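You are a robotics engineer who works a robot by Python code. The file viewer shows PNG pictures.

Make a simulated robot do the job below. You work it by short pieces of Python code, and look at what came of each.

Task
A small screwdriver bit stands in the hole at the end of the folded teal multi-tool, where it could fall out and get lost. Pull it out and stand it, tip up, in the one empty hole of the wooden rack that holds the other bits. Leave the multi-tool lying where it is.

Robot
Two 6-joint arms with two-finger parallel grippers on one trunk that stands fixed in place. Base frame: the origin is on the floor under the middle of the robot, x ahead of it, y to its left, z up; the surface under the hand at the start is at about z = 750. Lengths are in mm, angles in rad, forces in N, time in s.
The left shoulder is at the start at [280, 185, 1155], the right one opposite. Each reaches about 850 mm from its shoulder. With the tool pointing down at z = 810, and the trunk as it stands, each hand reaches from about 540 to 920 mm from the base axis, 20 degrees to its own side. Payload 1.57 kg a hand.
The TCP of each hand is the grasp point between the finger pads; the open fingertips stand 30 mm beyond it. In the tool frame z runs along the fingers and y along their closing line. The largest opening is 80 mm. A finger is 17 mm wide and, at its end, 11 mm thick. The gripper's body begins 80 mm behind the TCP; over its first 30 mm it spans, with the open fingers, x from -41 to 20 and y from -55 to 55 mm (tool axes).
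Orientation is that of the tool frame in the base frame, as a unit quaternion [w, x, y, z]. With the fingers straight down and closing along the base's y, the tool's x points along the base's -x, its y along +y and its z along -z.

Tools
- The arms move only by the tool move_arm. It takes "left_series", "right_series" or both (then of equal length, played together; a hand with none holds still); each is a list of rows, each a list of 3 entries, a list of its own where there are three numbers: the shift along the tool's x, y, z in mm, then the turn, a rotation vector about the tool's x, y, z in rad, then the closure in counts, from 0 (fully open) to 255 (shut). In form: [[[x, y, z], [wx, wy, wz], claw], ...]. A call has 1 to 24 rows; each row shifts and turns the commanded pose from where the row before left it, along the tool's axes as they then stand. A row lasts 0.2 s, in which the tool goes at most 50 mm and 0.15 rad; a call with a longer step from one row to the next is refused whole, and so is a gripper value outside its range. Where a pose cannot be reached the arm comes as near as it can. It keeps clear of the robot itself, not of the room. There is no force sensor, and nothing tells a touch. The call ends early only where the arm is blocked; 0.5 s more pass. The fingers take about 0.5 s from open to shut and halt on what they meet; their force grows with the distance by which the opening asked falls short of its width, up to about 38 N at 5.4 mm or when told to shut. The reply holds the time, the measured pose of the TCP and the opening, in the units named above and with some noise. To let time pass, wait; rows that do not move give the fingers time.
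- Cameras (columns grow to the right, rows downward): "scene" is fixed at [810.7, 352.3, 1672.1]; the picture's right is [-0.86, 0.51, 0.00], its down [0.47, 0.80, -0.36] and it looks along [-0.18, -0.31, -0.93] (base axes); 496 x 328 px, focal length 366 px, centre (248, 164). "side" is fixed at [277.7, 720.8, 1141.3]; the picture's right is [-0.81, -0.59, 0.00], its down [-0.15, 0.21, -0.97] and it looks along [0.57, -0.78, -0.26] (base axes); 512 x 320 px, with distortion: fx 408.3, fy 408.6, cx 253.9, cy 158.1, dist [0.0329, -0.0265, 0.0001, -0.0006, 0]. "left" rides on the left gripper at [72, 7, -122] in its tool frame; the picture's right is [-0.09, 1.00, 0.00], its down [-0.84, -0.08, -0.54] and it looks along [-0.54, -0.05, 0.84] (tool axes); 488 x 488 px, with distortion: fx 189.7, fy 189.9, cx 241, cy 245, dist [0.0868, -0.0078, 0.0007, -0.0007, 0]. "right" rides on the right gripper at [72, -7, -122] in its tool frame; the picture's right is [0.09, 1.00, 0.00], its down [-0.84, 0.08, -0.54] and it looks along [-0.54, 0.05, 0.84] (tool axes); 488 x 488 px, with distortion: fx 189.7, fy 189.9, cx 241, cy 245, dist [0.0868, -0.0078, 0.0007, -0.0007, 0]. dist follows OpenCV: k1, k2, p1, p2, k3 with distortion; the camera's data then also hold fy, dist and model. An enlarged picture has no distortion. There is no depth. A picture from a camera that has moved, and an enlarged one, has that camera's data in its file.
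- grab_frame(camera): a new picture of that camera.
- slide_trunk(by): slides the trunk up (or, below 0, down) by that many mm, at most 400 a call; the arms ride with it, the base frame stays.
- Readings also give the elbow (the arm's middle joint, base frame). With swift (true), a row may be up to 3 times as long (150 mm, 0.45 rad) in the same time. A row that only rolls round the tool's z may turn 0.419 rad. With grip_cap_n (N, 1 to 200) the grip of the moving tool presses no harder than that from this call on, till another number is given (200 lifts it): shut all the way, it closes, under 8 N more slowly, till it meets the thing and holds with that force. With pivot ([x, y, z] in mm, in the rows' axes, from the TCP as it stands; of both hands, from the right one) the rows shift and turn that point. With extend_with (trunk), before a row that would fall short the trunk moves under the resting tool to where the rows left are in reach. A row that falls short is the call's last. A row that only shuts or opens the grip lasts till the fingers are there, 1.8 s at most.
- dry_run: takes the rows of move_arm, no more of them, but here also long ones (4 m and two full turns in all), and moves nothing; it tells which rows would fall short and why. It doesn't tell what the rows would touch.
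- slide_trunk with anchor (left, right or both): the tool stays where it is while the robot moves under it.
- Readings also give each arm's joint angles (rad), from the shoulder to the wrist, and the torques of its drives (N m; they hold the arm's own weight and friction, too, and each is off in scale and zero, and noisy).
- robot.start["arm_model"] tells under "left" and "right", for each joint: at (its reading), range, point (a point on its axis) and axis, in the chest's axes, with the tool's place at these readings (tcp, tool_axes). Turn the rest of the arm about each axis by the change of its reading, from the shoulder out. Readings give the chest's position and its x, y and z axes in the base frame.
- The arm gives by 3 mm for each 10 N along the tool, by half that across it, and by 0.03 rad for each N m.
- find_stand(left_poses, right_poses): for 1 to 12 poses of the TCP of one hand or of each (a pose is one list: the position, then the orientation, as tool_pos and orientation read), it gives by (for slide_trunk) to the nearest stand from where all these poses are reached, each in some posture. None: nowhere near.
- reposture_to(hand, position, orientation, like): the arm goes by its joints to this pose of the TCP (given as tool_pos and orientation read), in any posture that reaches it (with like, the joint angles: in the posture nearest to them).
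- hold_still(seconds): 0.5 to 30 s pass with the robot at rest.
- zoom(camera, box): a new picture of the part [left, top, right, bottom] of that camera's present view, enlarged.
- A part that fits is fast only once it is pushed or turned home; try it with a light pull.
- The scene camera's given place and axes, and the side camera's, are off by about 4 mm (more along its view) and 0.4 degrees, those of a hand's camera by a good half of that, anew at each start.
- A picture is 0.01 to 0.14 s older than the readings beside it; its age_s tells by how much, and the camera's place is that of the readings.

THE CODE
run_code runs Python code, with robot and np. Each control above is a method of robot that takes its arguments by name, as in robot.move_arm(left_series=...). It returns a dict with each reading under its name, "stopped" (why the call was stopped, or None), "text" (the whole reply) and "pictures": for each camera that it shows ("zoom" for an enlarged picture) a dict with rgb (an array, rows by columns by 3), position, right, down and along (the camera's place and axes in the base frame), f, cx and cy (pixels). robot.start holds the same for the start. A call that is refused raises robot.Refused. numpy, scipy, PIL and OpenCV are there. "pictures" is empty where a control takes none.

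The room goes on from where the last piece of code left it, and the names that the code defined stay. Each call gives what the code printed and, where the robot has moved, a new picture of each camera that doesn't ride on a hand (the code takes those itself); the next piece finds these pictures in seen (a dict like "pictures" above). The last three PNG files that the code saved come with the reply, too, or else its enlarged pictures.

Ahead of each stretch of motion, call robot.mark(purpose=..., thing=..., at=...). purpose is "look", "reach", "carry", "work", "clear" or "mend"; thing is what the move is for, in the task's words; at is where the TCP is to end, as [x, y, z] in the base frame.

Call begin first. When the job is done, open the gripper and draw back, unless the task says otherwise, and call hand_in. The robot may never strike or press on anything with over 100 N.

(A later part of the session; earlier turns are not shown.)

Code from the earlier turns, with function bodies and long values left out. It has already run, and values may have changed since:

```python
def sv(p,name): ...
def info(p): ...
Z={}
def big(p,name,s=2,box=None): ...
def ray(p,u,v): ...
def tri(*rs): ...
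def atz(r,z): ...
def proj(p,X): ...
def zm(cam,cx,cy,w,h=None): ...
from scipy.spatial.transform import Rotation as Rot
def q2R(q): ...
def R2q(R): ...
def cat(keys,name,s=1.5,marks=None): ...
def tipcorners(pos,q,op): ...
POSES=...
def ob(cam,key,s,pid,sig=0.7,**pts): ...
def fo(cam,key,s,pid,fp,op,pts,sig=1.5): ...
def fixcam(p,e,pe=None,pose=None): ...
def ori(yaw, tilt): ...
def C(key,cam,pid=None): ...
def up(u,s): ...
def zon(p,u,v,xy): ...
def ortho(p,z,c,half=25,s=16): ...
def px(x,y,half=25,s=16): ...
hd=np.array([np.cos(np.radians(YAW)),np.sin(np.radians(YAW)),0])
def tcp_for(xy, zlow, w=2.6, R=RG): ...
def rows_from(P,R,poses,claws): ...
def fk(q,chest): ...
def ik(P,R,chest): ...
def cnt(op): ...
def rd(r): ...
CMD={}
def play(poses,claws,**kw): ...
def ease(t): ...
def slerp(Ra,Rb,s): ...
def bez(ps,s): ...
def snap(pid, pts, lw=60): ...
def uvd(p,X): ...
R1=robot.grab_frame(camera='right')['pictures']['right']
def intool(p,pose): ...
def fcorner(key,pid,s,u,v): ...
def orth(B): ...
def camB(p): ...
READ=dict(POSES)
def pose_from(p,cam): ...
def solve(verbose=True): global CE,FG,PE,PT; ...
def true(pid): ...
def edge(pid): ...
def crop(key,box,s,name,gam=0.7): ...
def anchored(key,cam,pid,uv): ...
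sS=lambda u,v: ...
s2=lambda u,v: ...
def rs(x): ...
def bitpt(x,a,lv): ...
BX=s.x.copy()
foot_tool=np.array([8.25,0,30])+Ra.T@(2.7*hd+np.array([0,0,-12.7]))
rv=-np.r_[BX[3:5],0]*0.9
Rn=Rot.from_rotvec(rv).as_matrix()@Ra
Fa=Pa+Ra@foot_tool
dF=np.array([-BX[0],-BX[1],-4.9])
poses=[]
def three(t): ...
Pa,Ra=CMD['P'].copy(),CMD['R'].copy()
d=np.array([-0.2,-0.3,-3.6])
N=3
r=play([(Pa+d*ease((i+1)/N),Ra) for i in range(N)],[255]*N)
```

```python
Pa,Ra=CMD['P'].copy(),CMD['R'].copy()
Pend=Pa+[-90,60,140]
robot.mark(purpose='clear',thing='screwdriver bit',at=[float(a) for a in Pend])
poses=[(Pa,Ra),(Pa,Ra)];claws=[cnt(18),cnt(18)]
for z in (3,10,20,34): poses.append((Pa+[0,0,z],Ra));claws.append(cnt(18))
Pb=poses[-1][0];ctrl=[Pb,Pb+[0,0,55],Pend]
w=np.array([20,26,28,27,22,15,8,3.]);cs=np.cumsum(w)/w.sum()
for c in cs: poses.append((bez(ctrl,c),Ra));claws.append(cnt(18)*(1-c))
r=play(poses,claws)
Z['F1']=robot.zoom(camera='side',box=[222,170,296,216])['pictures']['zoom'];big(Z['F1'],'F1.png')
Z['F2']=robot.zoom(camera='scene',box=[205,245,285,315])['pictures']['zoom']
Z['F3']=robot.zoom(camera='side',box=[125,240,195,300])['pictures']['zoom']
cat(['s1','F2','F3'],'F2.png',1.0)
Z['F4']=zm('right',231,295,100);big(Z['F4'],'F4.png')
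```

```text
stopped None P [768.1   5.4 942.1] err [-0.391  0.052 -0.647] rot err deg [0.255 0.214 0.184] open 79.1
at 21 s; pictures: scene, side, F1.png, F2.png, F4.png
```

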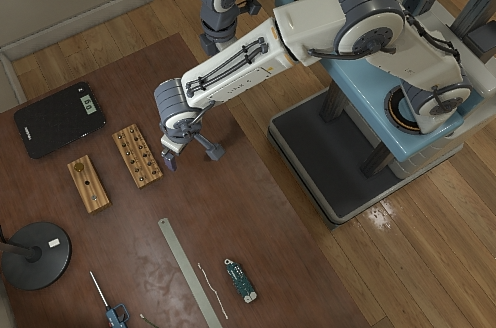

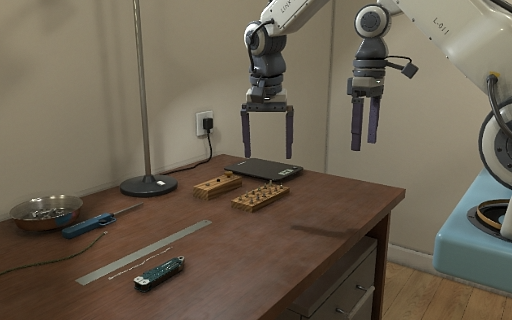

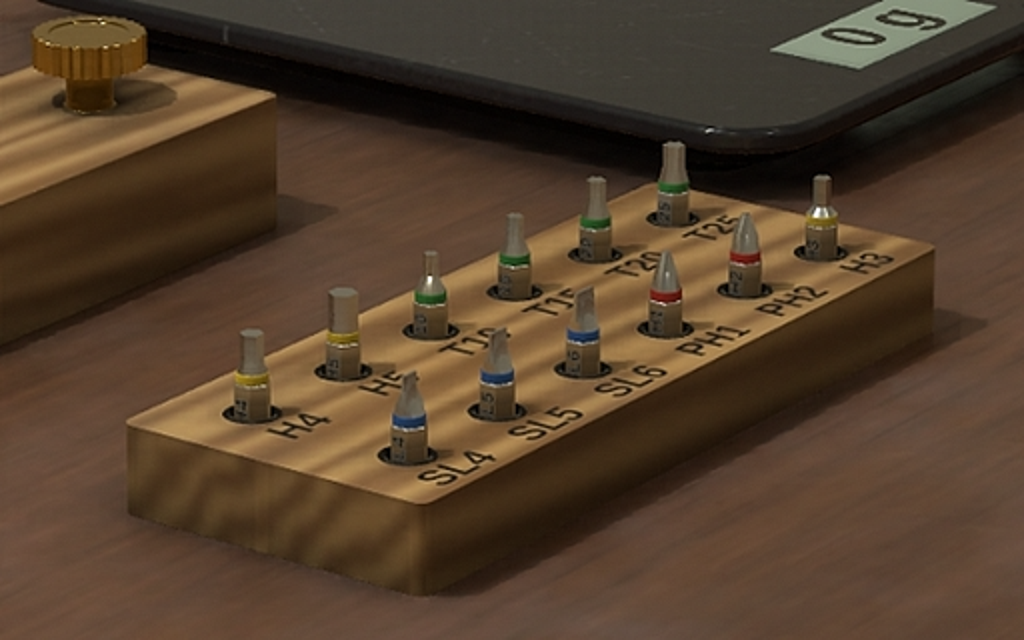

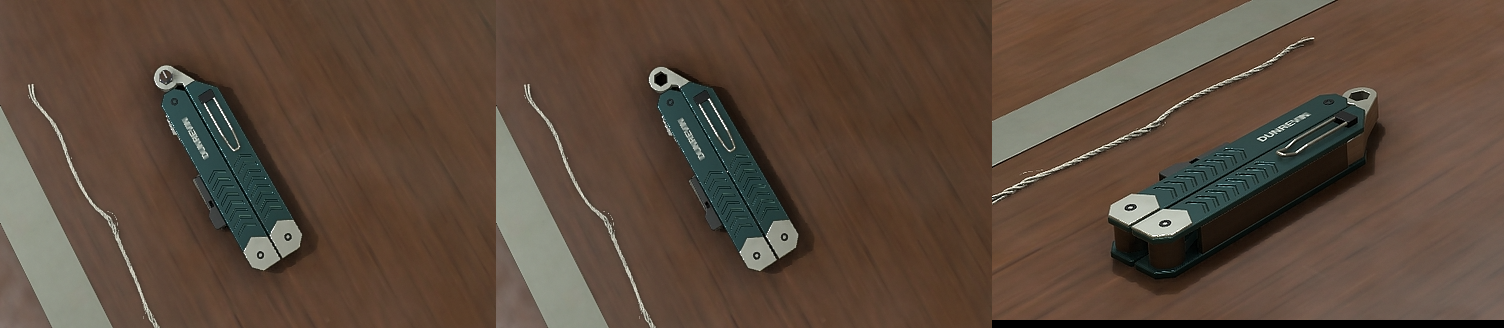

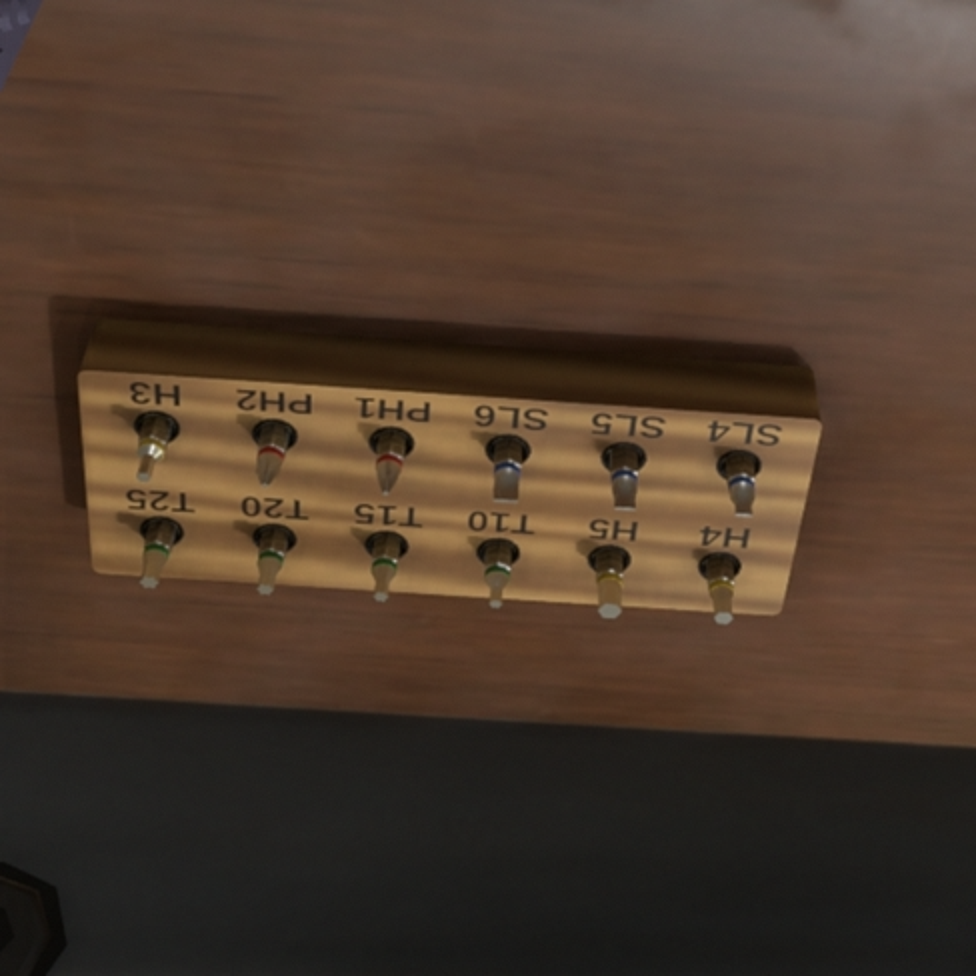

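Request:
hand_in()

```text
Handed in.
```

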